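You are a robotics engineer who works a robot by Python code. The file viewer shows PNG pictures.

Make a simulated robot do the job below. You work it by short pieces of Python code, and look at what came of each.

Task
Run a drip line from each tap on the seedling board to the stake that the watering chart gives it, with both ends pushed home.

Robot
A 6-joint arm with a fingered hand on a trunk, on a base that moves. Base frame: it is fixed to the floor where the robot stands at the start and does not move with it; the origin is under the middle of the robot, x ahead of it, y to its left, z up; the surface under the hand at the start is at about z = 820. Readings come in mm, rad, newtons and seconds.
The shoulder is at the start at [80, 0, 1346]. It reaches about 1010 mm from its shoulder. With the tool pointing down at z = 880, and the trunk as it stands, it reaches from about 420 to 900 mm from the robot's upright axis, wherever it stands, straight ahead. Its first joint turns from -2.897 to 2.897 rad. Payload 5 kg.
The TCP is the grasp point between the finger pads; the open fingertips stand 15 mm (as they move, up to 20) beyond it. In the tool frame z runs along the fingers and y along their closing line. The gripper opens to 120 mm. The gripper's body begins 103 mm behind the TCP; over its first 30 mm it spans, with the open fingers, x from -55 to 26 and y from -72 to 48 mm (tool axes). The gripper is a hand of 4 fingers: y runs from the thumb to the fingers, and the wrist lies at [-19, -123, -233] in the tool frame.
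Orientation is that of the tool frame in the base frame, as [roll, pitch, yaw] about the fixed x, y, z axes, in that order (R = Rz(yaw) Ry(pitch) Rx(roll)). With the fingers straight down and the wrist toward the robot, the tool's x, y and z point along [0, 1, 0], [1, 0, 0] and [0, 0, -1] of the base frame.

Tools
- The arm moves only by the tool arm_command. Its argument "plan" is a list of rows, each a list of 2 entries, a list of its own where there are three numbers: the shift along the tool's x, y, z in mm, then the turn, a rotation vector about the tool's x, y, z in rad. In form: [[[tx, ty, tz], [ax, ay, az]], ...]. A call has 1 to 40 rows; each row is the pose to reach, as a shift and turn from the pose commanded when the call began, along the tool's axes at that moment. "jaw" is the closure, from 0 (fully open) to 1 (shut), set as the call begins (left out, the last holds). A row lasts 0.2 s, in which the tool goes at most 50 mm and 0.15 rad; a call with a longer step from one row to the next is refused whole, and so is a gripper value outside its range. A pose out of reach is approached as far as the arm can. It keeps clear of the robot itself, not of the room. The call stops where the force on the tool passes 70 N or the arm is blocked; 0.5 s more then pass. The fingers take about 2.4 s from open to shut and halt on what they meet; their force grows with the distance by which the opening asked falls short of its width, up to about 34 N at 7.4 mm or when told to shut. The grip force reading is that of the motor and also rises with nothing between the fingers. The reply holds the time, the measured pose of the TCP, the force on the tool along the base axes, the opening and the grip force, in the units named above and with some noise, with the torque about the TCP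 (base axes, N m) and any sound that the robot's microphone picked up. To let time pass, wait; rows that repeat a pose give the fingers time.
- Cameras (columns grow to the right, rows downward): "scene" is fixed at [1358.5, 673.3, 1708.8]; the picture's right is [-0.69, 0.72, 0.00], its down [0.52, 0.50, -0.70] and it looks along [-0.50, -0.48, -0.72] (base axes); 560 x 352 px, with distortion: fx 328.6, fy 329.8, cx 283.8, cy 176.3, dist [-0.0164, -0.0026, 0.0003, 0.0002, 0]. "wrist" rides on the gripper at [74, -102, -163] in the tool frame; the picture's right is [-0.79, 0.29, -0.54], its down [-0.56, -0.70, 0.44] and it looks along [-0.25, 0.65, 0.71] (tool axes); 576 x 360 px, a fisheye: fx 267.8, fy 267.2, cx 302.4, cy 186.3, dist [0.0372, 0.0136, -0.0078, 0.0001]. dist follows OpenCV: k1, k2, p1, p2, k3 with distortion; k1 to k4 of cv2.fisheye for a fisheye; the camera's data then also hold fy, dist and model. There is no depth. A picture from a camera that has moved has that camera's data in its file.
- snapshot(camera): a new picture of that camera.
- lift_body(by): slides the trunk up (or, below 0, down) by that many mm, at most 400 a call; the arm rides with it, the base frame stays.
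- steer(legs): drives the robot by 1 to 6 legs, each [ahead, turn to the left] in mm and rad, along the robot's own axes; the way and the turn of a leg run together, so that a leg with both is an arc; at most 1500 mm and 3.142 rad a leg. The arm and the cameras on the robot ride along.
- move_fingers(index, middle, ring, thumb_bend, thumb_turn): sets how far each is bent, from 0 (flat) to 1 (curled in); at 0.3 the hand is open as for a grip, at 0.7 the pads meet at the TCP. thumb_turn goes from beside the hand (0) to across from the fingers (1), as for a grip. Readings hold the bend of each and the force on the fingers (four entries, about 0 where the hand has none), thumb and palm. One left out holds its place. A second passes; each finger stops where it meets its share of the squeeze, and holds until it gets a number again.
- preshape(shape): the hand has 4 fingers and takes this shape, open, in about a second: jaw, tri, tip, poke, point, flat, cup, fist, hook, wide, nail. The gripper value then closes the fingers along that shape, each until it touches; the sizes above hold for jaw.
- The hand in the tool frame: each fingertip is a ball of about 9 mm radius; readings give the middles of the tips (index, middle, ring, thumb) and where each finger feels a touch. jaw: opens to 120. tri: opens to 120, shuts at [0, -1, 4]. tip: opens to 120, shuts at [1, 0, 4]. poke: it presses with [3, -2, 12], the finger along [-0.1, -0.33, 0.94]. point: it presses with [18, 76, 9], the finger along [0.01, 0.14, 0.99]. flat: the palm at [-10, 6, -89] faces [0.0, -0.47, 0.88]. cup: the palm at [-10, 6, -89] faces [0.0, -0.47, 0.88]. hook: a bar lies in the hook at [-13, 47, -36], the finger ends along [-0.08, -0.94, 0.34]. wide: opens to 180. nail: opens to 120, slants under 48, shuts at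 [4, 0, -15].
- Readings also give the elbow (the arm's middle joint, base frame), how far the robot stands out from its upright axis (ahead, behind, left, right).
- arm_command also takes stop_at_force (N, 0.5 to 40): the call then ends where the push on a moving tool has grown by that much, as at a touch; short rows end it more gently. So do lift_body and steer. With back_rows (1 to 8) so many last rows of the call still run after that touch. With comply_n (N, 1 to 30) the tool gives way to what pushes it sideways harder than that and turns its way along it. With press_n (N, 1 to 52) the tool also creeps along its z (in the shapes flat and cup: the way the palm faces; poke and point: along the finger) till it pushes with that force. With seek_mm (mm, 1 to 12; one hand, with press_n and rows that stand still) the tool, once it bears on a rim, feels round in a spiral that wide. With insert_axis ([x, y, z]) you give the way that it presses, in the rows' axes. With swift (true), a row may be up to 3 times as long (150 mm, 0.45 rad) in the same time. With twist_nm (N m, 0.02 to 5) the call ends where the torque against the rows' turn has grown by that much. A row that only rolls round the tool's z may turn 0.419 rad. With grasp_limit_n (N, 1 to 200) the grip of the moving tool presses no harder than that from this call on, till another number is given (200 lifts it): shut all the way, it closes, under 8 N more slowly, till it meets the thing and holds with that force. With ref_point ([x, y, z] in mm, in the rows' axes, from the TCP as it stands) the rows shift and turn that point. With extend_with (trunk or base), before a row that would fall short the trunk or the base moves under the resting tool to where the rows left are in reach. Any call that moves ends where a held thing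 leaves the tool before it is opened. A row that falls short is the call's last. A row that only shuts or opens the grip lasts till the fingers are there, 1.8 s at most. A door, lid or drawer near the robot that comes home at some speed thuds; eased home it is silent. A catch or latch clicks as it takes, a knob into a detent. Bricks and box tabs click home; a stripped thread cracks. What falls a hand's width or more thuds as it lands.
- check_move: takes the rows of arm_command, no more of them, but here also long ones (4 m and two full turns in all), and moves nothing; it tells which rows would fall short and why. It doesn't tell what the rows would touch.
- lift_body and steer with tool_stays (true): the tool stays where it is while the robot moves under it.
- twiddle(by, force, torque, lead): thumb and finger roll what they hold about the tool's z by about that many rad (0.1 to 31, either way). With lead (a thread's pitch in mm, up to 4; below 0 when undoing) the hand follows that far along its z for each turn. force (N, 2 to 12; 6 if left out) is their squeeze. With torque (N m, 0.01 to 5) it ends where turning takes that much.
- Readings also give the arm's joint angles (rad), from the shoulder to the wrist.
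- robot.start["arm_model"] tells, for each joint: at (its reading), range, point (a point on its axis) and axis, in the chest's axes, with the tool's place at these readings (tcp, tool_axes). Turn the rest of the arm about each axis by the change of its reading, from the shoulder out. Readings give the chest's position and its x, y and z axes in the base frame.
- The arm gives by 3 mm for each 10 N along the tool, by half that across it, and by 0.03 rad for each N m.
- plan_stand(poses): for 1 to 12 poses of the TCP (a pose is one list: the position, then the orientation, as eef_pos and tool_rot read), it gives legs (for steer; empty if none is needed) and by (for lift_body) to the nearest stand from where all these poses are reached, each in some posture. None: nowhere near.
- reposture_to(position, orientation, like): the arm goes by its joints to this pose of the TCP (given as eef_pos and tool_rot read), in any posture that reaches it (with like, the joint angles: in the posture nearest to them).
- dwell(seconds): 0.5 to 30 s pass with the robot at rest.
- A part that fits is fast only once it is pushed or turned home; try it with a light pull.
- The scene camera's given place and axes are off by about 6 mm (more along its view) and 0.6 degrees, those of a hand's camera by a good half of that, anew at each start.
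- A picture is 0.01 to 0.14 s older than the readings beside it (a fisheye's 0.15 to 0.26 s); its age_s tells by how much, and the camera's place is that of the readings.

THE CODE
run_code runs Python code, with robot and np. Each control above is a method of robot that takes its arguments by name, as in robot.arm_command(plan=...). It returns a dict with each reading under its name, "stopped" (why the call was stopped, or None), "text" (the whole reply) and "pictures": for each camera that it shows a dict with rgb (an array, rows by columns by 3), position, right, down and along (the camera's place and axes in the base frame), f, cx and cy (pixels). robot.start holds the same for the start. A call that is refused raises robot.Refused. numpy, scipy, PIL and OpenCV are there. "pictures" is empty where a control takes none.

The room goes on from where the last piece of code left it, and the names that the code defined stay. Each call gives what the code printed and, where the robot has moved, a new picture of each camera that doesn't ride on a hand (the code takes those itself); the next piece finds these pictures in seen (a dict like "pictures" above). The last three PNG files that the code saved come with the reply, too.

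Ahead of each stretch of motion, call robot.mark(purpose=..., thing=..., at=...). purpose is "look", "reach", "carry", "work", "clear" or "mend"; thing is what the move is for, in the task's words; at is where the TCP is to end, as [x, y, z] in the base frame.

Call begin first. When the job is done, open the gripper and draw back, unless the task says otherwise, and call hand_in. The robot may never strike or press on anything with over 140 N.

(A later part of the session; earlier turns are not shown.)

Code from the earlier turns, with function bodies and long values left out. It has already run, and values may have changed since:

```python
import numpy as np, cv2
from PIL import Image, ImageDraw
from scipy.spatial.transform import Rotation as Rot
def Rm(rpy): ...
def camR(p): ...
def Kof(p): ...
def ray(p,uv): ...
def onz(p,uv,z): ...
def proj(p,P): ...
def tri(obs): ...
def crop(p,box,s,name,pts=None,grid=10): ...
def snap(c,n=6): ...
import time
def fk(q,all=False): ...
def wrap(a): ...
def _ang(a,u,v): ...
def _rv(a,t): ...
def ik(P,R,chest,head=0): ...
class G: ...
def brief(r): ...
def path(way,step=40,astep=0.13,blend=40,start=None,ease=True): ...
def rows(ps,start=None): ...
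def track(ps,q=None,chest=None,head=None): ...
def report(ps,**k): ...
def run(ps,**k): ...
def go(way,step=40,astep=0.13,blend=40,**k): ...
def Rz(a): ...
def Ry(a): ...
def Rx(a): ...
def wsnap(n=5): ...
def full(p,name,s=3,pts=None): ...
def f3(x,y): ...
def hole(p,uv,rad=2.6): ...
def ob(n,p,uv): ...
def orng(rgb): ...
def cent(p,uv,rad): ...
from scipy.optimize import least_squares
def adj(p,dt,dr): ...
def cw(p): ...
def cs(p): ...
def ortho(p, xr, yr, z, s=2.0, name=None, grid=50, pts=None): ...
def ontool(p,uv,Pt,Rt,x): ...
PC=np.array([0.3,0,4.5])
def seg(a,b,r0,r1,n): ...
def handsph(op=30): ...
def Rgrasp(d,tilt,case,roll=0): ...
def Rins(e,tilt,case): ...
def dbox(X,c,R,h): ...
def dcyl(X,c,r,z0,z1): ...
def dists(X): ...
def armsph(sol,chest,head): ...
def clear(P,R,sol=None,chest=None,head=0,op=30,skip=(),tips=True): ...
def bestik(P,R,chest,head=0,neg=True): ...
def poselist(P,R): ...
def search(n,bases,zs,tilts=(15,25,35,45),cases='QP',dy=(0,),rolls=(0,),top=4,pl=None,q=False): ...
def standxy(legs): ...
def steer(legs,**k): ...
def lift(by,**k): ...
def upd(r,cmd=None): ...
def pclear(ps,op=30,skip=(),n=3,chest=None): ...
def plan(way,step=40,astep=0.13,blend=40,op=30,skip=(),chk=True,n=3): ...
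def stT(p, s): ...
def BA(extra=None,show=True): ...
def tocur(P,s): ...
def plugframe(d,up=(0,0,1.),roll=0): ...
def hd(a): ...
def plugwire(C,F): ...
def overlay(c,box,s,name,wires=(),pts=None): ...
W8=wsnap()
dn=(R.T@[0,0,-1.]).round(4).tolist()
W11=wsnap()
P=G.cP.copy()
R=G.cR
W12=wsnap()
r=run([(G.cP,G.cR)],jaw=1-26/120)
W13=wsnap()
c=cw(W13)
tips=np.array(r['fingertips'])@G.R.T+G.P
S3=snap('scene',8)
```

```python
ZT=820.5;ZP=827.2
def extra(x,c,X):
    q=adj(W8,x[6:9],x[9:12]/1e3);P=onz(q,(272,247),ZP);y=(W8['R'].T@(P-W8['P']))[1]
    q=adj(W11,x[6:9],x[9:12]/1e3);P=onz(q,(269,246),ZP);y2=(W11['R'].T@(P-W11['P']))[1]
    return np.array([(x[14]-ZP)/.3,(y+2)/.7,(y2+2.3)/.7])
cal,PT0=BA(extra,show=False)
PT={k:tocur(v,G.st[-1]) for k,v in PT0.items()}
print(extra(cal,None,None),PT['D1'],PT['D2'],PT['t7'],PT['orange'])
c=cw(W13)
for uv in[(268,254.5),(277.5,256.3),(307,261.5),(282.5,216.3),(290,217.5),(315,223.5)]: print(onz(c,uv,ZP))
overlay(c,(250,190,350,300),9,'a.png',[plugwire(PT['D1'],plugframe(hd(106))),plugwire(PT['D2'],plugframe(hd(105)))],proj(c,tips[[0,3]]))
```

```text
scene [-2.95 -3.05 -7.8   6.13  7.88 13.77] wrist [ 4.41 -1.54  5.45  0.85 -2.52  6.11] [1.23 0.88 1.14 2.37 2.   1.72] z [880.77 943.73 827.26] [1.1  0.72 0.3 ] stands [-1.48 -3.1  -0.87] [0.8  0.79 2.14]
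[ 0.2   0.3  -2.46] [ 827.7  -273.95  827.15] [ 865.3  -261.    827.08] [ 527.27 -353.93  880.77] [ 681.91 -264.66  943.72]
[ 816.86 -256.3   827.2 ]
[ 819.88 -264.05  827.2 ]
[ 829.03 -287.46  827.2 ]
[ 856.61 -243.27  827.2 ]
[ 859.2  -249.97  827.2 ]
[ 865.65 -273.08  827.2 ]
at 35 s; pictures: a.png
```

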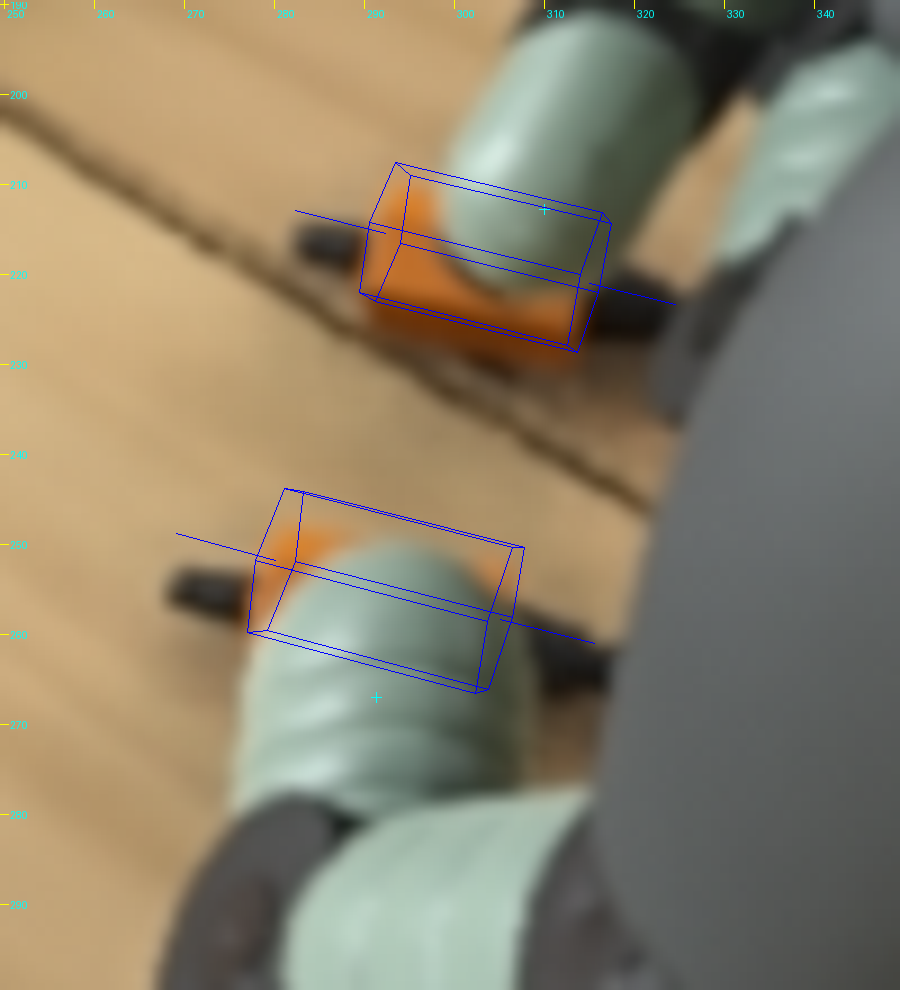

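```python
c=cs(S3);s=G.st[-1]
c['position']=tocur(c['position'],s)
for n,uv,x in [('itip',(199.8,142.2),3),('iDIP',(196.7,143.5),4),('imid',(193.5,142),4),('iPIP',(189,140.5),6),('iMCP',(186.3,126.5),8),('thtip',(206.6,134.5),3),('thnail',(206.8,137.6),3),('thIP',(208.7,130),2),('thMCP',(204,123),1),('thbase',(195,115),0),('ringtip',(195.8,131),-32),('midDIP',(197.3,135),-12),('ringMCP',(177.5,129),-36)]:
    print(n,ontool(c,uv,W13['P'],W13['R'],x))
tips=np.array(G.r['fingertips'])@G.R.T+G.P
crop(S3,(172,112,218,158),20,'b.png',pts=np.r_[proj(c,tips),proj(c,np.array([[-36,38,-45],[-14,42,-41]])@G.R.T+G.P)])
```

```text
itip [  3.    24.51 -10.97]
iDIP [  4.    40.78 -15.88]
imid [  4.    48.42 -28.86]
iPIP [  6.    62.   -45.42]
iMCP [  8.    33.43 -92.91]
thtip [  3.   -25.39 -14.92]
thnail [  3.   -16.8   -5.05]
thIP [  2.   -48.49 -22.4 ]
thMCP [  1.   -51.18 -56.38]
thbase [   0.    -39.37 -103.85]
ringtip [-32.   -17.3  -48.12]
midDIP [-12.     2.62 -35.91]
ringMCP [ -36.     44.2  -100.85]
at 35 s; pictures: b.png
```

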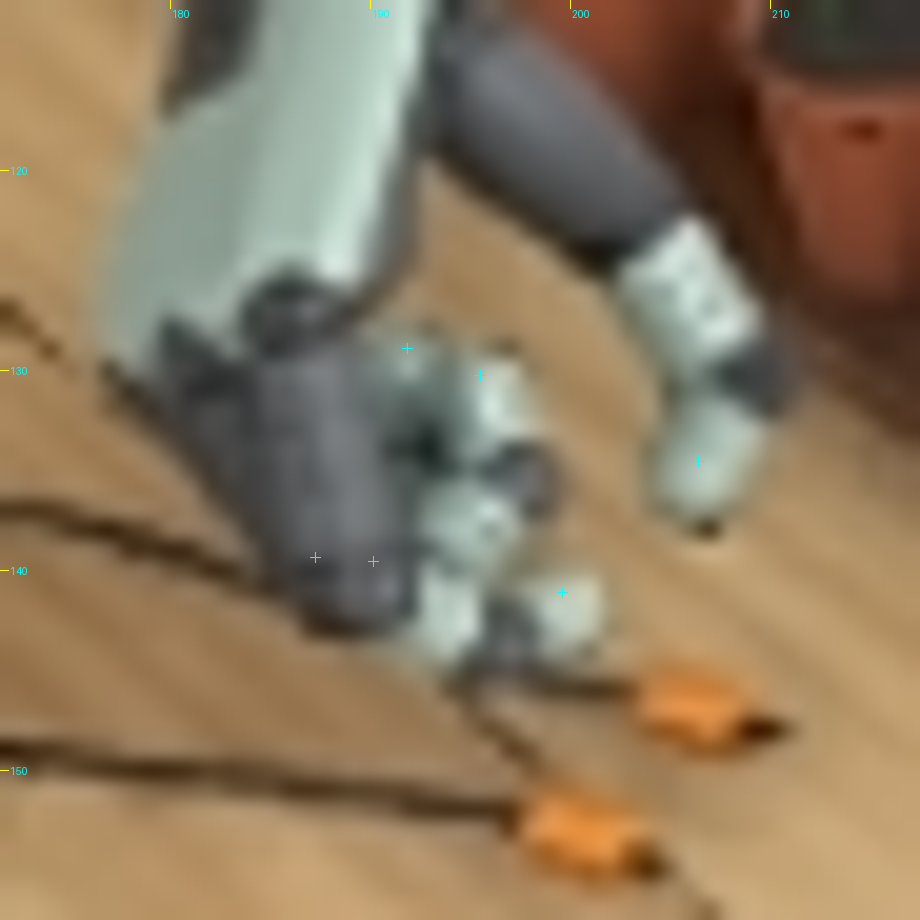

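```python
exec(open('c.py').read().replace('ZT=816.','ZT=820.5').replace('PC=np.array([0.3,0,4.5])','PC=np.array([3.5,-1,-12.])').replace('[780,-140,408.]','[785,-140,410.25]').replace('[385,735,408.]','[385,735,410.25]').replace('[593,-265,824.]','[600,-265,828.]').replace('[520,-258,846.]','[527,-258,849.]').replace('[962,-55,828.]','[968,-55,832.]'))
def handsph(op=30):
    h=op/2+8;S=[]
    S+=seg((3,h,-14),(4,h+17,-20),9,9.5,3)+seg((4,h+17,-20),(6,h+36,-46),9.5,11,4)+seg((6,h+36,-46),(8,33,-93),11,13,5)
    S+=seg((3,-h,-14),(2,-h-24,-23),9,11,4)+seg((2,-h-24,-23),(1,-53,-56),11,13,4)+seg((1,-53,-56),(0,-42,-104),14,19,5)+seg((0,-42,-104),(-5,-45,-125),19,22,2)
    for x in(-14,-36): S+=seg((x,40,-44),(x,36,-95),11,13,5)+seg((x,40,-44),(x+2,5,-38 if x>-20 else -45),11,9,4)+[[x+3,-6,-55 if x>-20 else -65,9]]
    for x in(5,-17,-40): S+=seg((x,25,-103),(x*.7-5,-45,-148),20,22,5)
    S+=seg((-19,-66,-157),(-19,-123,-233),36,40,4)
    S+=seg((15,-80,-175),(78,-112,-172),8,8,6)+[[78,-112,-172,20]]
    return np.array(S,float)
def clear(P,R,sol=None,chest=None,head=0,op=30,skip=(),tips=True):
    H=handsph(op)
    X=H[:,:3]@R.T+P;r=H[:,3].copy();tip=H[:,2]>-30
    if sol is not None:
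        A=armsph(sol,chest,head);X=np.r_[X,A[:,:3]];r=np.r_[r,A[:,3]];tip=np.r_[tip,np.zeros(len(A),bool)]
    o=[]
    for k,d in dists(X).items():
        if k in skip: continue
        d=d-r
        if k=='table' and tips: d=np.where(tip,99,d)
        i=d.argmin();o.append((round(float(d[i]),1),k,'arm' if i>=len(H) else 'cam' if i>=len(H)-7 else 'hand'))
    return sorted(o)
R=Rgrasp(110,27,'P');C=np.array([824.5,-275.7,ZP]);Pg=C-R@PC;lat=R[:,1];print(Pg)
P1=Pg-lat*7;P1[2]=823
ps=plan([(P1+[0,0,14],R),(P1,R)],step=10,astep=.06,blend=5)
if ps:
    r=run(ps,stop_at_force=2);print(r['fingertips'],G.P-P1)
    W14=wsnap();c=cw(W14);tips=np.array(r['fingertips'])@G.R.T+G.P
    overlay(c,(250,180,350,290),9,'a.png',[plugwire(C,plugframe(hd(111)))],proj(c,tips[[0,3]]))
```

```text
[ 824.64 -273.17  814.92]
rows 5 margin 0.58 maxdq 0.05 elbow zmin 1058 qend [ 0.43  0.83  0.    0.75  0.76 -1.39 -0.68]
  clear [(14.4, 'table', 'hand', 4), (30.2, 'pots', 'hand', 4), (30.7, 'board', 'hand', 4)]
t 37.1 stop stopped in row 5: the force on the tool changed by as much as was asked; the commanded pose now lies on the row's line, as far along as the tool got P [818.3, -276.9, 824.9] F [0.0, 0.3, 0.3] T [0.03, -0.03, -0.01] w 26.2 gf 0.1 ff [0.5, 0.0, 0.0, 0.1, 0.0, 0.0] q [0.436, 0.824, 0.0, 0.761, 0.757, -1.395, -0.665]
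    ['touch: [[-2.9, 42.5, -17.3], -, -, -]', "joints allow a turn about the tool's z of: [1.92, -0.175]", "stopped in row 5: the force on the tool changed by as much as was asked; the commanded pose now lies on the row's line, as far along as the tool got"]
[[3.2, 22.2, -14.6], [-11.3, -4.0, -54.9], [-32.2, -8.2, -64.8], [2.8, -22.4, -17.2]] [ 0.23 -1.34  1.9 ]
at 37 s; pictures: scene, a.png
```

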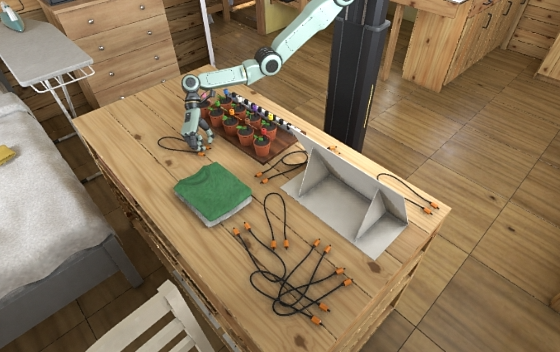

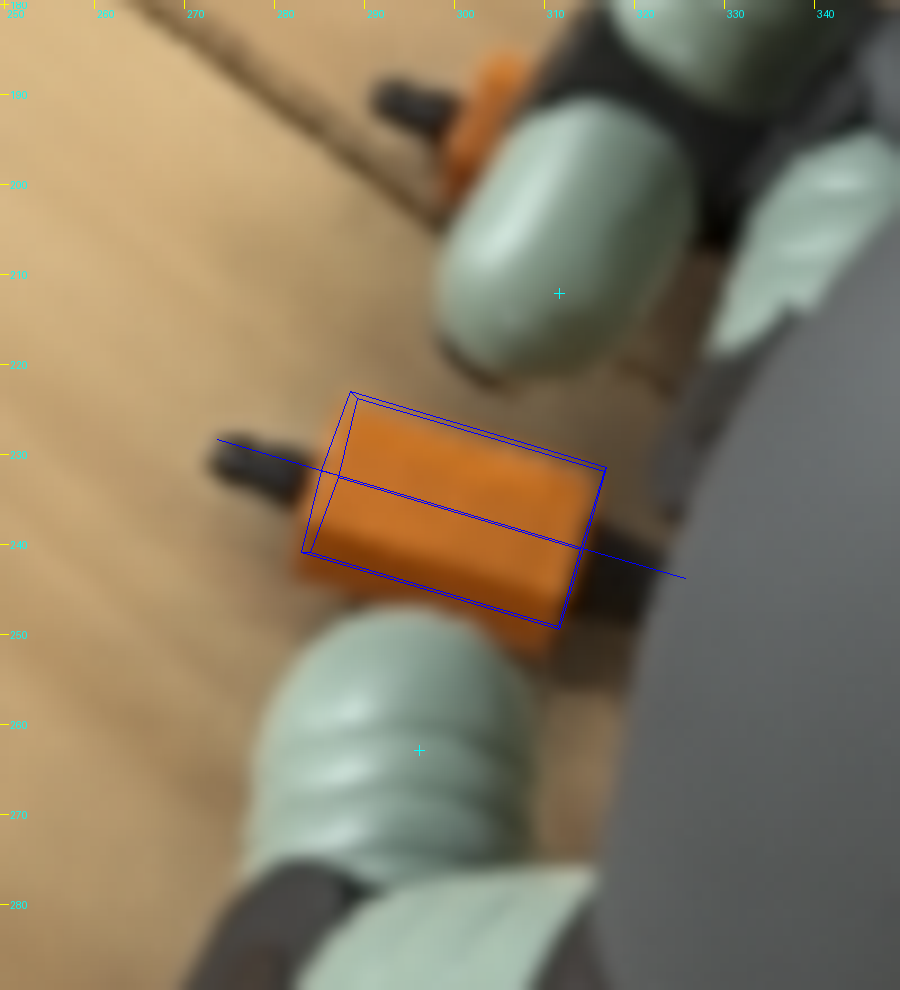

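```python
R=G.cR;P=G.cP.copy();dn=(R.T@[0,0,-1.]).round(4).tolist()
P2=P-lat*12;P2[2]=823
r=run([(P-lat*6+[0,0,1],R),(P2,R),(P2-[0,0,3],R),(P2-[0,0,6],R),(P2-[0,0,10],R),(P2-[0,0,14],R)],stop_at_force=2.5);print(r['fingertips'])
W15=wsnap();c=cw(W15);tips=np.array(r['fingertips'])@G.R.T+G.P
overlay(c,(250,170,350,280),9,'a.png',[],proj(c,tips[[0,3]]))
def touches(r):
    import re
    l=[x for x in r['text'].split('\n') if x.startswith('touch')]
    if not l: return []
    T=eval(re.sub(r'-(?=[,\]])','None',l[0][6:]))
    return [None if t is None else np.array(r['eef_pos'])+Rm(r['tool_rot'])@t for t in T]
print(touches(r))
```

```text
t 39.1 stop stopped in row 6: the force on the tool changed by as much as was asked; the commanded pose now lies on the row's line, as far along as the tool got P [807.5, -280.0, 815.8] F [0.9, -0.5, 0.7] T [0.02, -0.02, -0.04] w 26.2 gf 0.0 ff [0.5, 0.0, 0.0, 0.0, 0.2, 0.1] q [0.447, 0.796, 0.0, 0.785, 0.759, -1.405, -0.682]
    ['touch: [[-1.6, 16.5, -6.8], -, -, -]', "joints allow a turn about the tool's z of: [1.92, -0.175]", "stopped in row 6: the force on the tool changed by as much as was asked; the commanded pose now lies on the row's line, as far along as the tool got"]
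[[3.2, 22.2, -14.6], [-11.3, -4.0, -54.9], [-32.2, -8.2, -64.8], [2.8, -22.4, -17.2]]
[array([ 824.55, -278.59,  821.12]), None, None, None]
at 39 s; pictures: scene, a.png
```

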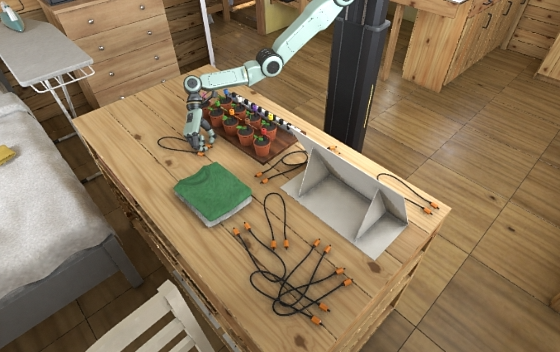

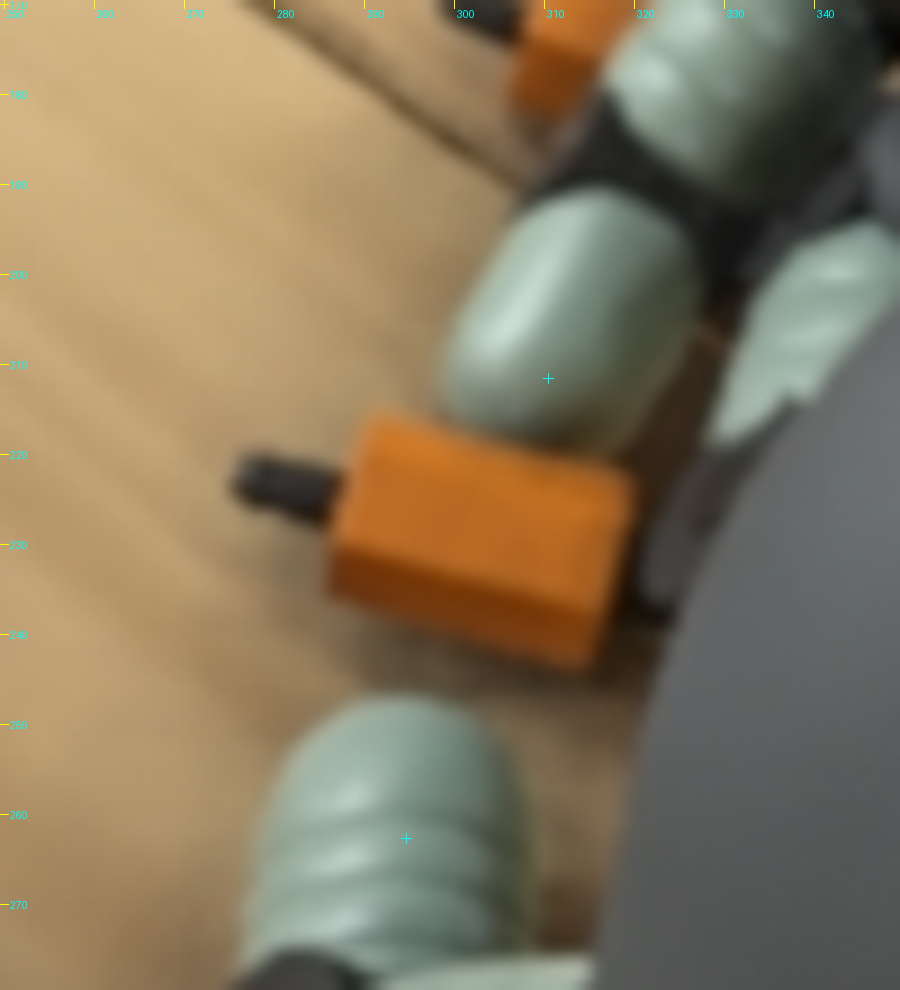

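```python
R=G.cR;P=G.cP.copy()
r=run([(P,R)]*2,press_n=3,insert_axis=dn);print(r['fingertips'],touches(r))
r=run([(G.cP,G.cR)]*4,press_n=3,insert_axis=dn,jaw=1.0,grasp_limit_n=6);print(r['fingertips'],r['bend'],touches(r))
W16=wsnap();a=overlay(cw(W16),(250,170,350,280),8,'a.png')
P=G.cP.copy();R=G.cR
robot.mark(purpose='carry',thing='drip line D, first end',at=(P+[0,0,40]).round().tolist())
r=run([(P+[0,0,z],R) for z in(3,8,16,24,32,40)]);print(r['fingertips'],r['bend'])
W17=wsnap();a=overlay(cw(W17),(250,170,350,280),8,'b.png')
```

```text
t 39.6 stop None P [807.7, -280.0, 815.7] F [-0.2, 0.6, 0.7] T [-0.01, -0.03, 0.03] w 26.2 gf 0.1 ff [1.0, 0.0, 0.1, 0.0, 1.2, 0.0] q [0.447, 0.798, 0.0, 0.784, 0.761, -1.405, -0.682]
    ['mean force: [-0.06, 0.08, 1.36]', 'touch: [[-1.9, 15.8, -7.3], -, -, [-2.9, -25.6, -7.1]]', "joints allow a turn about the tool's z of: [1.92, -0.175]"]
[[3.2, 22.2, -14.6], [-11.3, -4.0, -54.9], [-32.2, -8.2, -64.8], [2.8, -22.4, -17.2]] [array([ 824.25, -279.3 ,  821.37]), None, None, array([ 785.63, -294.22,  820.67])]
t 40.9 stop None P [806.8, -280.3, 813.8] F [-0.2, -0.7, 2.4] T [-0.05, 0.02, 0.0] w 11.3 gf 6.3 ff [2.2, 0.0, 0.0, 0.0, 4.3, 0.0] q [0.449, 0.794, 0.0, 0.787, 0.759, -1.405, -0.682]
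    ['mean force: [-0.45, 0.01, 2.97]', 'touch: [[2.9, 5.6, -12.7], -, -, [0.1, -13.3, -11.2]]', "joints allow a turn about the tool's z of: [1.92, -0.175]"]
[[4.8, 11.9, -15.7], [-10.1, -4.2, -58.7], [-33.5, -7.9, -68.9], [2.9, -18.4, -17.1]] [0.74, 0.95, 0.97, 0.48, 1.0] [array([ 813.16, -281.37,  826.43]), None, None, array([ 796.02, -289.54,  823.83])]
t 42.8 stop None P [807.5, -280.5, 852.8] F [-0.1, 0.3, 0.1] T [0.01, 0.0, 0.02] w 6.2 gf 2.8 ff [3.0, 0.0, 0.0, 0.1, 2.8, 0.1] q [0.447, 0.787, 0.0, 0.916, 0.749, -1.492, -0.599]
    ['touch: [[5.0, 4.7, -9.6], -, -, [6.3, -9.9, -8.7]]', "joints allow a turn about the tool's z of: [2.094, -0.349]"]
[[6.7, 11.0, -14.3], [-11.5, -4.1, -63.8], [-33.5, -7.3, -72.7], [4.1, -16.5, -16.9]] [0.74, 0.97, 0.99, 0.48, 1.0]
at 43 s; pictures: scene, a.png, b.png
```

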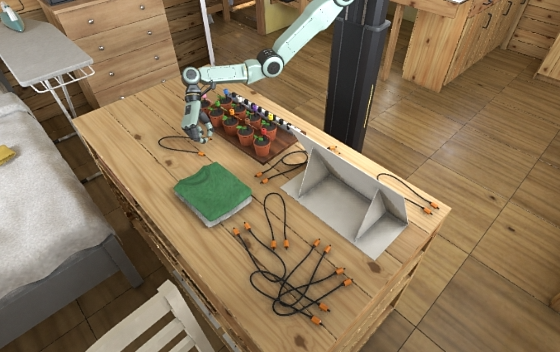

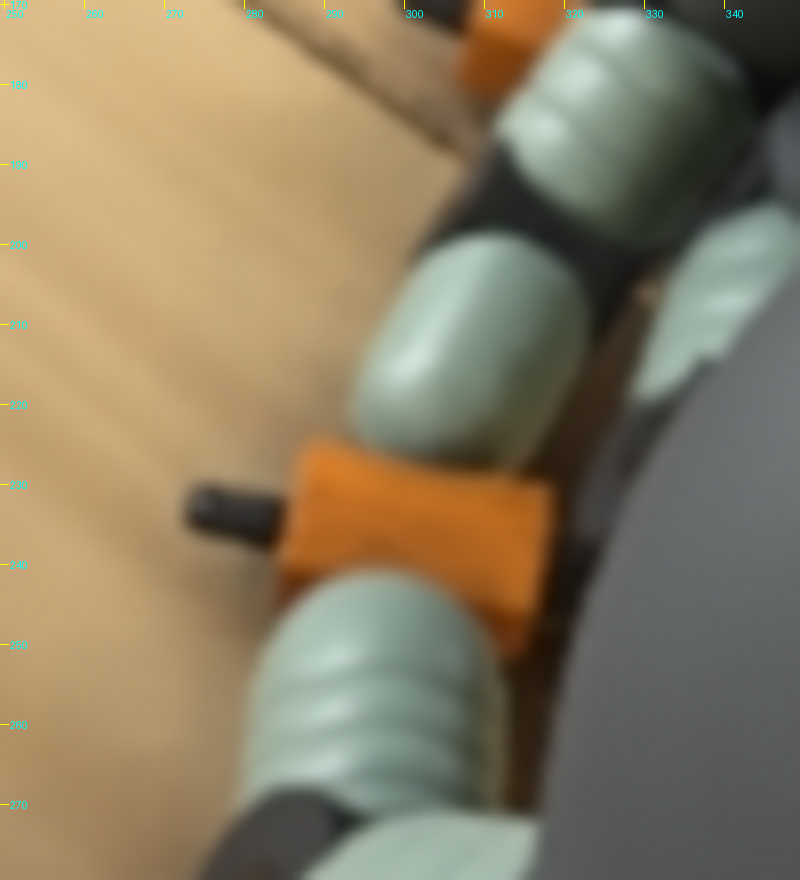

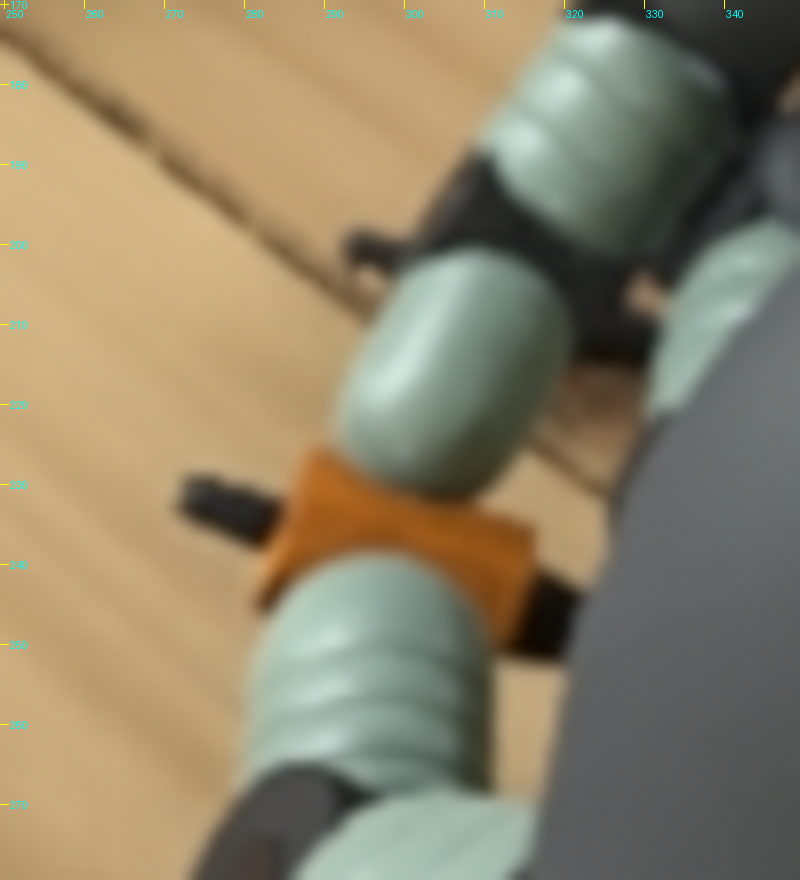

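```python
def toolcam(p):
    c=cw(p);q=dict(c);q['position']=p['R'].T@(c['position']-p['P'])
    for k in('right','down','along'): q[k]=p['R'].T@c[k]
    return q
def ony(c,uv,y):
    d=ray(c,uv);o=c['position'];return o+d*(y-o[1])/d[1]
for W,pts in((W16,[(272.3,232.5),(285,234.8),(316.5,240)]),(W17,[(271.3,231),(284,235.3),(315,245)])):
    c=toolcam(W);X=np.array([ony(c,u,-2.7) for u in pts]);d=X[0]-X[2];print(X,np.degrees(np.arctan2(d[2],d[0])),np.linalg.norm(np.diff(X,axis=0),axis=1))
r=run([(G.cP,G.cR)]*5,jaw=1.0,grasp_limit_n=16);print(r['fingertips'],r['bend'])
W18=wsnap();a=overlay(cw(W18),(250,170,350,280),8,'b.png')
S4=snap('scene',8);crop(S4,(145,100,235,165),12,'a.png')
```

```text
[[ 22.79  -2.7   -3.76]
 [ 15.67  -2.7  -10.31]
 [ -0.88  -2.7  -25.87]] 43.06083893719408 [ 9.68 22.71]
[[ 23.52  -2.7   -3.18]
 [ 15.    -2.7   -7.42]
 [ -5.07  -2.7  -18.08]] 27.532766011337497 [ 9.51 22.73]
t 43.9 stop None P [807.5, -280.5, 852.7] F [-0.1, 0.2, -0.1] T [-0.03, 0.0, -0.03] w 4.4 gf 7.7 ff [7.7, 0.0, 0.0, 0.1, 7.1, 0.0] q [0.447, 0.787, 0.0, 0.915, 0.75, -1.492, -0.599]
    ['mean force: [-0.06, 0.03, -0.14]', 'touch: [[5.4, 5.5, -7.9], -, -, [6.6, -8.5, -10.0]]', "joints allow a turn about the tool's z of: [2.094, -0.349]"]
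[[4.6, 10.6, -14.0], [-10.9, -1.7, -69.5], [-33.2, -5.0, -77.2], [3.9, -15.6, -16.4]] [0.74, 1.0, 1.0, 0.48, 1.0]
at 44 s; pictures: scene, b.png, a.png
```

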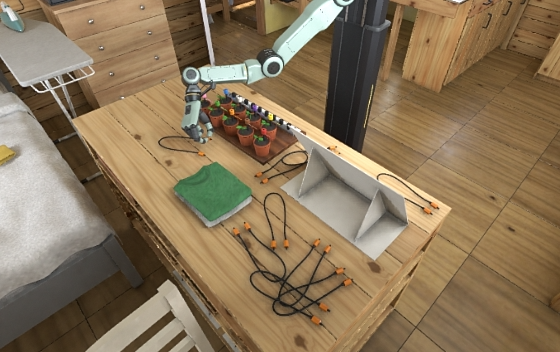

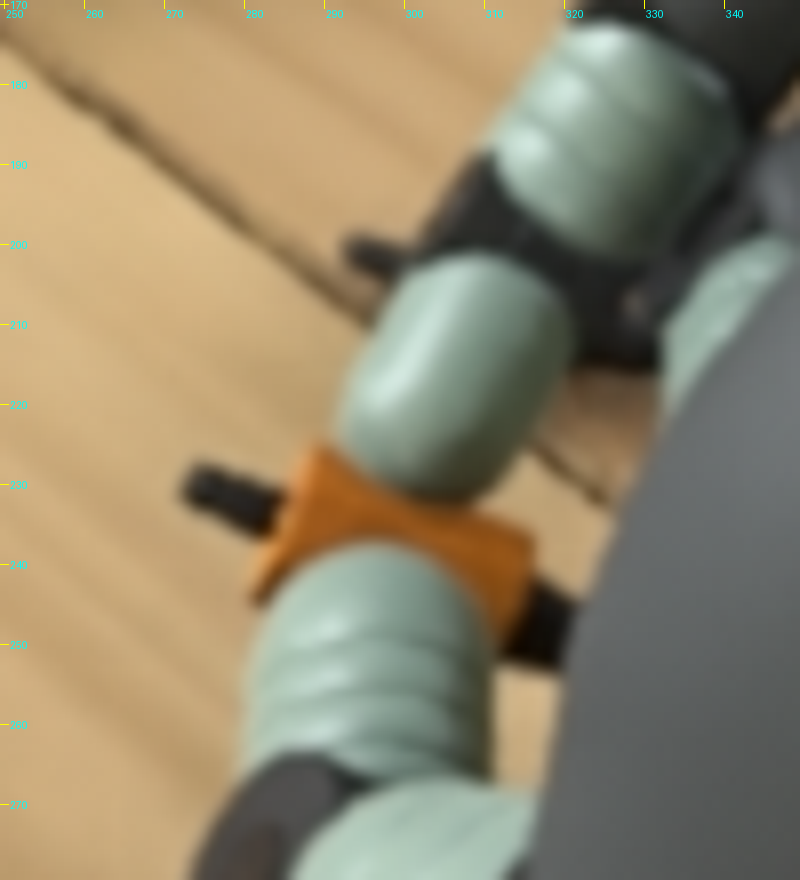

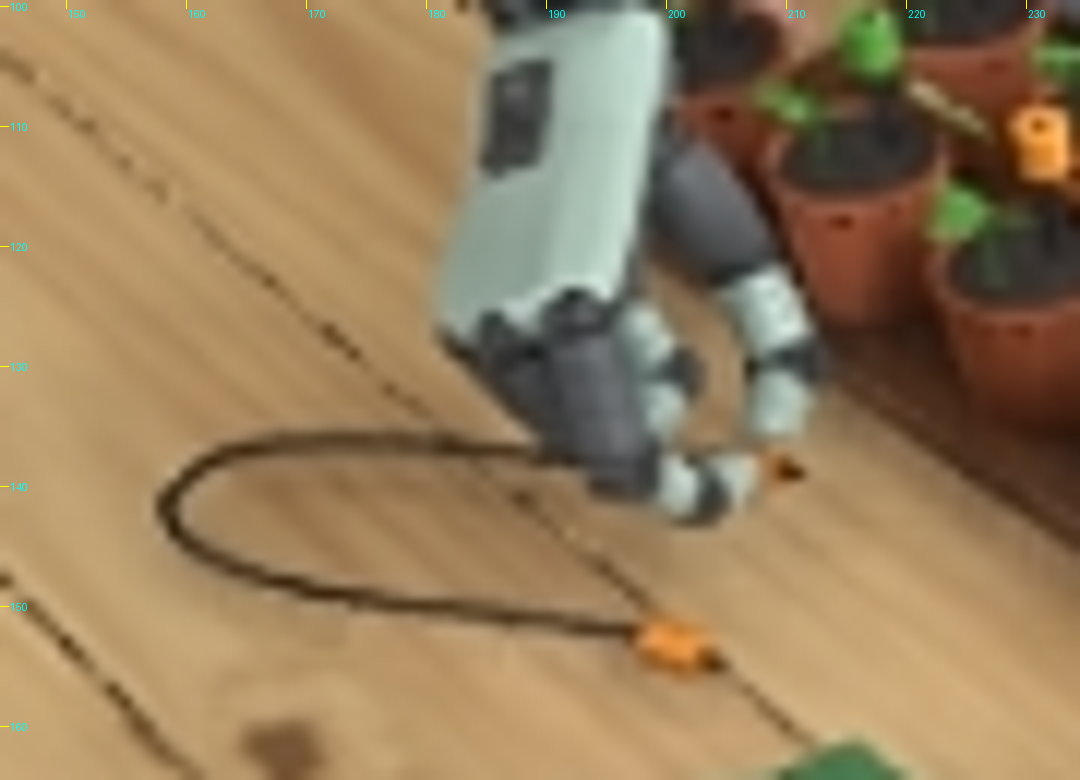

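```python
R=G.cR
robot.mark(purpose='carry',thing='drip line D, first end',at=[800,-480,1180])
ps=plan([((812,-300,960),R),((800,-480,1180),Rgrasp(110,-10,'P'))],step=30)
r=run(ps,jaw=1.0,grasp_limit_n=24);print(r['fingertips'])
W19=wsnap();full(W19,'w.png',2);a=overlay(cw(W19),(250,170,350,280),8,'b.png')
S4=snap('scene',8);crop(S4,(110,0,290,180),6,'a.png')
```

```text
rows 15 margin 0.14 maxdq 0.05 elbow zmin 1049 qend [ 0.58  1.16  0.    1.28  0.42 -1.86 -0.73]
  clear [(30.8, 'pots', 'hand', 0), (50.0, 'board', 'hand', 0), (58.9, 'table', 'hand', 0)]
t 47.4 stop None P [800.2, -480.6, 1179.4] F [0.1, -0.5, -0.3] T [-0.01, 0.03, 0.01] w 4.1 gf 10.7 ff [11.3, 0.0, 0.0, 0.0, 10.7, 0.1] q [0.579, 1.159, 0.0, 1.278, 0.421, -1.864, -0.723]
    ['touch: [[2.0, 3.7, -8.6], -, -, [1.7, -8.2, -10.3]]', "joints allow a turn about the tool's z of: [2.269, -0.698]"]
[[5.5, 11.1, -12.9], [-10.9, -1.7, -69.5], [-33.2, -4.0, -77.8], [4.2, -15.2, -16.0]]
at 49 s; pictures: scene, w.png, b.png, a.png
```

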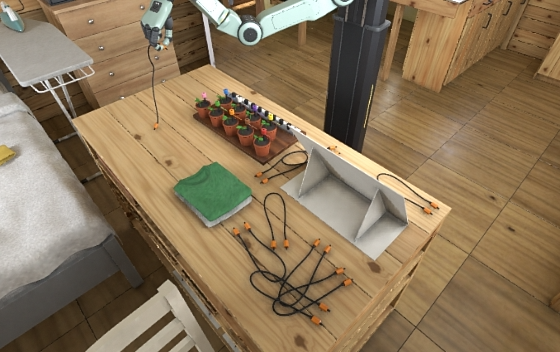

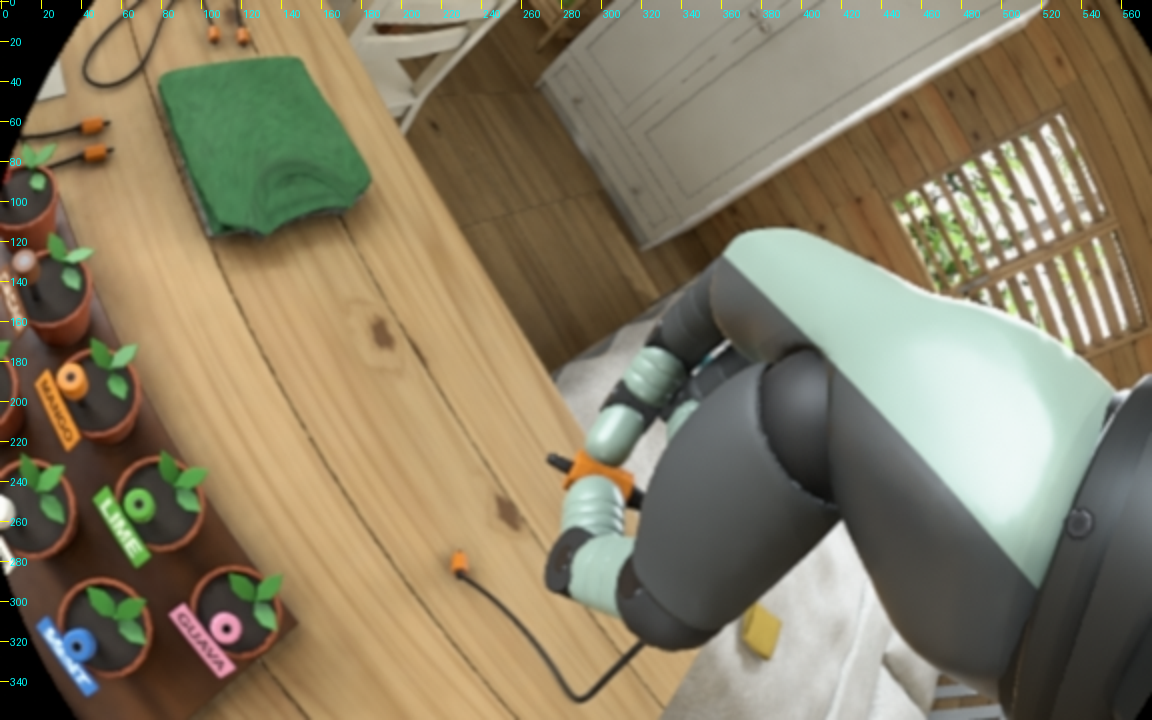

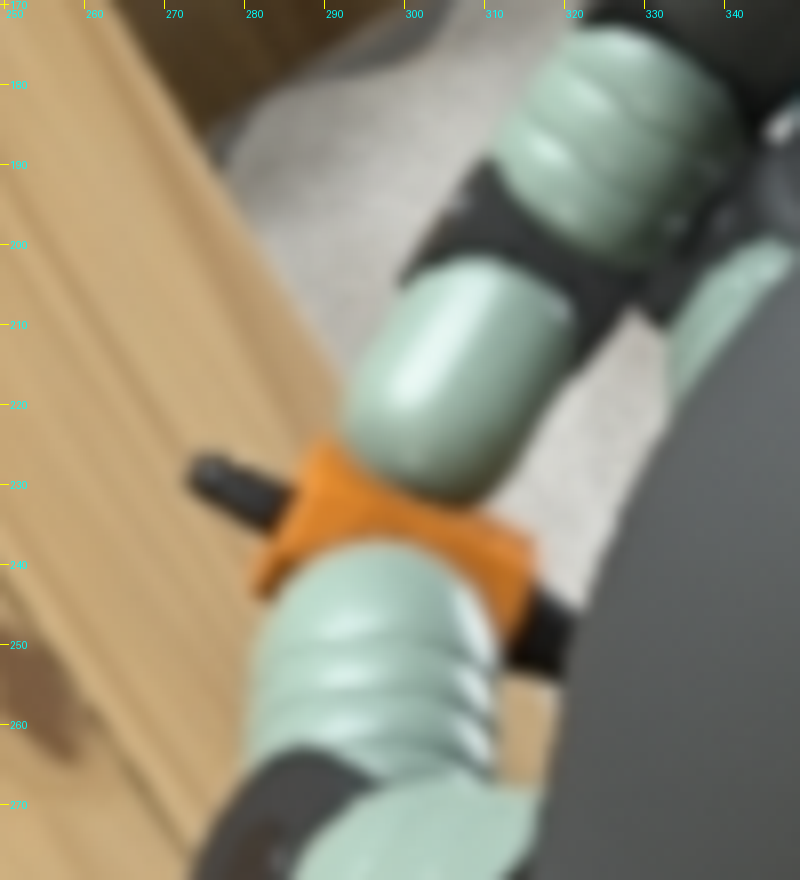

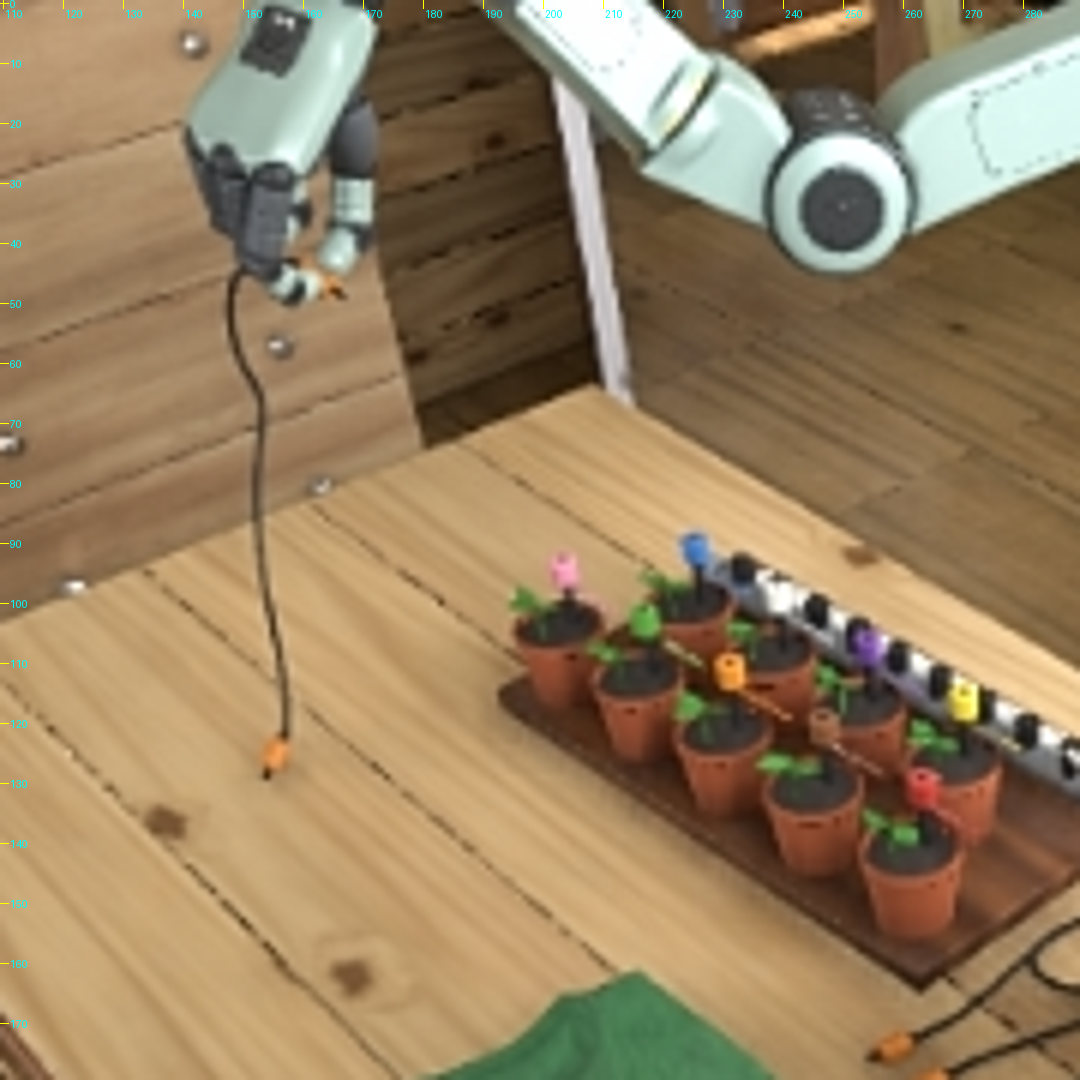

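```python
open('f.py','w').write('''
DIM=dict(SL=22.,SR=7.8,BL=10.,BR=2.4)
def plugparts(C,F,cam,D):
    SL,SR,BL,BR=D['SL'],D['SR'],D['BL'],D['BR']
    a=np.radians(np.arange(6)*60);h=np.c_[np.zeros(6),SR*np.cos(a),SR*np.sin(a)];o=F.T@(cam-C);ex=np.array([1.,0,0])
    b=np.radians(np.arange(16)*22.5);k=np.c_[np.zeros(16),np.cos(b),np.sin(b)]
    barb=np.r_[k*BR+ex*SL/2,k*BR+ex*(SL/2+BL-1.),k*(BR-.8)+ex*(SL/2+BL)]
    boot=np.r_[k*4.6-ex*SL/2,k*3.2-ex*(SL/2+8)]
    faces=[]
    for i in range(6):
        j=(i+1)%6;n=(h[i]+h[j]);
        if n@(o-(h[i]+h[j])/2)>0: faces.append((i,np.array([h[i]+ex*SL/2,h[j]+ex*SL/2,h[j]-ex*SL/2,h[i]-ex*SL/2])))
    if o[0]>SL/2: faces.append((6,h+ex*SL/2))
    if o[0]<-SL/2: faces.append((7,h-ex*SL/2))
    L=([(8,barb)] if o[0]<=SL/2 else [])+([(9,boot)] if o[0]>=-SL/2 else [])+faces+([(8,barb)] if o[0]>SL/2 else [])+([(9,boot)] if o[0]<-SL/2 else [])
    return [(i,P@F.T+C) for i,P in L]
def render(c,box,C,F,D,sig,ss=3):
    x0,y0,x1,y1=box;H,W=y1-y0,x1-x0
    yy,xx=np.mgrid[:H*ss,:W*ss];X=((xx+.5)/ss-.5+x0).astype(np.float32);Y=((yy+.5)/ss-.5+y0).astype(np.float32)
    A=np.zeros((10,H*ss,W*ss),np.float32)
    for i,P in plugparts(C,F,np.array(c['position']),D):
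        u=proj(c,P);u=u[cv2.convexHull(u.astype(np.float32),returnPoints=False).ravel()]
        if len(u)<3: continue
        e=np.roll(u,-1,0)-u;l=np.linalg.norm(e,axis=1)+1e-9;n=np.c_[-e[:,1],e[:,0]]/l[:,None]
        if (n*(u.mean(0)-u)).sum()<0: n=-n
        d=np.min([(X-u[k,0])*n[k,0]+(Y-u[k,1])*n[k,1] for k in range(len(u)) if l[k]>1e-3],0)
        m=np.clip(d*ss+.5,0,1).astype(np.float32)
        if i<8:
            A[8:]*=(1-m);A[i]+=m
        else: A*=(1-m);A[i]+=m
    t=A.sum(0);A/=np.maximum(t,1)
    return np.array([cv2.GaussianBlur(a,(0,0),sig*ss).reshape(H,ss,W,ss).mean((1,3)) if a.any() else np.zeros((H,W),np.float32) for a in A])
def fingermask(rgb,box):
    x0,y0,x1,y1=box;a=rgb[y0:y1,x0:x1].astype(np.float32)
    m=(a[...,1]>a[...,0]+1)&(a[...,1]>50)
    m=cv2.morphologyEx(m.astype(np.uint8),cv2.MORPH_OPEN,np.ones((3,3),np.uint8))
    return m
def fitplug(c,C0,F0,prior,D=None,hand=True,freeD=False,sig=1.15,name=None,s=10,quiet=False,rolls=(0,20,40)):
    D=dict(D or DIM);u=proj(c,np.array([C0+F0[:,0]*24,C0-F0[:,0]*20]));rad=c['f']*9/np.linalg.norm(C0-c['position'])+6
    box=[int(max(0,u[:,0].min()-rad)),int(max(0,u[:,1].min()-rad)),int(min(576,u[:,0].max()+rad)),int(min(360,u[:,1].max()+rad))]
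    x0,y0,x1,y1=box;img=c['rgb'][y0:y1,x0:x1].astype(np.float32);yy,xx=np.mgrid[y0:y1,x0:x1]
    fm=fingermask(c['rgb'],box)
    if hand: fm=fm|((xx>319.5+np.clip(250-yy,0,99)*.28)&(yy>185))|((yy>252)&(xx>281)&(xx<312))
    fm=cv2.dilate(fm.astype(np.uint8),cv2.getStructuringElement(cv2.MORPH_ELLIPSE,(5,5)))>0
    def unp(x):
        d=dict(D)
        if freeD: d.update(SL=D['SL']+x[6],SR=D['SR']+x[7],BL=D['BL']+x[8],BR=D['BR']+x[9])
        return C0+x[:3],F0@Rot.from_rotvec([0,x[4]/20,x[5]/20]).as_matrix()@_rv(np.array([1.,0,0]),x[3]/8),d,(sig+x[10] if freeD else sig)
    def model(x,bg,use):
        A=render(c,box,*unp(x));t=A.sum(0);M=A[:,use].T;y=(img-bg*(1-t)[...,None])[use]
        pri=np.array([[200,110,30]]*8+[[40,38,36]]*2,float);lam=.7
        col=np.linalg.solve(M.T@M+lam*np.eye(10),M.T@y+lam*pri)
        return A,col,(M@col-y)
    def solve(x,it):
        for k in range(it):
            t=render(c,box,*unp(x)).sum(0);sil=(t>.5).astype(np.uint8)
            hole_=(cv2.dilate(sil,cv2.getStructuringElement(cv2.MORPH_ELLIPSE,(7,7)))>0)
            known=(~(hole_|fm)).astype(np.float32);bg=np.zeros_like(img);wsum=np.zeros(img.shape[:2],np.float32)
            for sg,w in((1.2,1),(3,.02),(8,1e-3)):
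                bg+=w*cv2.GaussianBlur(img*known[...,None],(0,0),sg);wsum+=w*cv2.GaussianBlur(known,(0,0),sg)
            bg/=wsum[...,None]+1e-9;use=hole_&~fm
            def res(x):
                C,F,d,_=unp(x);r=model(x,bg,use)[2]
                chroma=np.c_[r[:,0]-r[:,2],(r[:,0]-r[:,1])*1.2,r.mean(1)*1.0]
                return np.r_[chroma.ravel()/14,prior(C,F)]
            def jac(x):
                r0=res(x);return np.array([(res(x+e*.15)-r0)/.15 for e in np.eye(len(x))]).T
            s_=least_squares(res,x,jac,loss='soft_l1',max_nfev=8);x=s_.x
        return x,s_.cost/use.sum(),bg,use
    n=11 if freeD else 6;c_=[]
    for ro in rolls:
        x=np.zeros(n);x[3]=np.radians(ro)*8;c_.append(solve(x,2))
    x=min(c_,key=lambda a:a[1])[0];x,cost,bg,use=solve(x,1);C,F,d,sg=unp(x)
    if not quiet: print('fit cost %.3f'%cost,[round(a[1],3) for a in c_],'C',C,'d',F[:,0],(d,sg) if freeD else '')
    if name:
        A,col,_=model(x,bg,use);syn=bg*(1-A.sum(0))[...,None]+np.einsum('khw,kc->hwc',A,col);syn=np.where(fm[...,None],img*.5,syn)
        big=c['rgb'].copy();big[y0:y1,x0:x1]=syn
        a=overlay(c,box,s,None,[np.array([[C+F[:,0]*d['SL']/2,C+F[:,0]*(d['SL']/2+d['BL'])]])]);b=crop(big,box,s,None)
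        im=Image.new('RGB',(a.width*2,a.height));im.paste(a,(0,0));im.paste(b,(a.width,0));im.save(name)
    return C,F,cost
''')
exec(open('f.py').read())
t0=time.time()
for W,uv,nm in((W14,(299.5,238),'a.png'),(W15,(303,229),'b.png')):
    c=cw(W);C0=onz(c,uv,ZP)
    fitplug(c,C0,plugframe(hd(110)),lambda C,F:np.array([(C[2]-ZP)/.1,F[2,0]/.03]),freeD=True,name=nm)
print(time.time()-t0)
```

```text
fit cost 0.153 [np.float64(0.153), np.float64(0.153), np.float64(0.153)] C [ 822.81 -275.7   827.2 ] d [-0.37  0.93  0.03] ({'SL': np.float64(22.1809593742403), 'SR': np.float64(7.702752996874801), 'BL': np.float64(8.798431512550097), 'BR': np.float64(2.1091123004572676)}, np.float64(1.3243792512021657))
fit cost 0.163 [np.float64(0.164), np.float64(0.163), np.float64(0.163)] C [ 814.98 -280.2   827.2 ] d [-0.37  0.93 -0.05] ({'SL': np.float64(21.828779888679748), 'SR': np.float64(7.7572995790115655), 'BL': np.float64(9.321775085307252), 'BR': np.float64(2.2396092252185342)}, np.float64(1.382925944852758))
16.859210968017578
at 49 s; pictures: a.png, b.png
```

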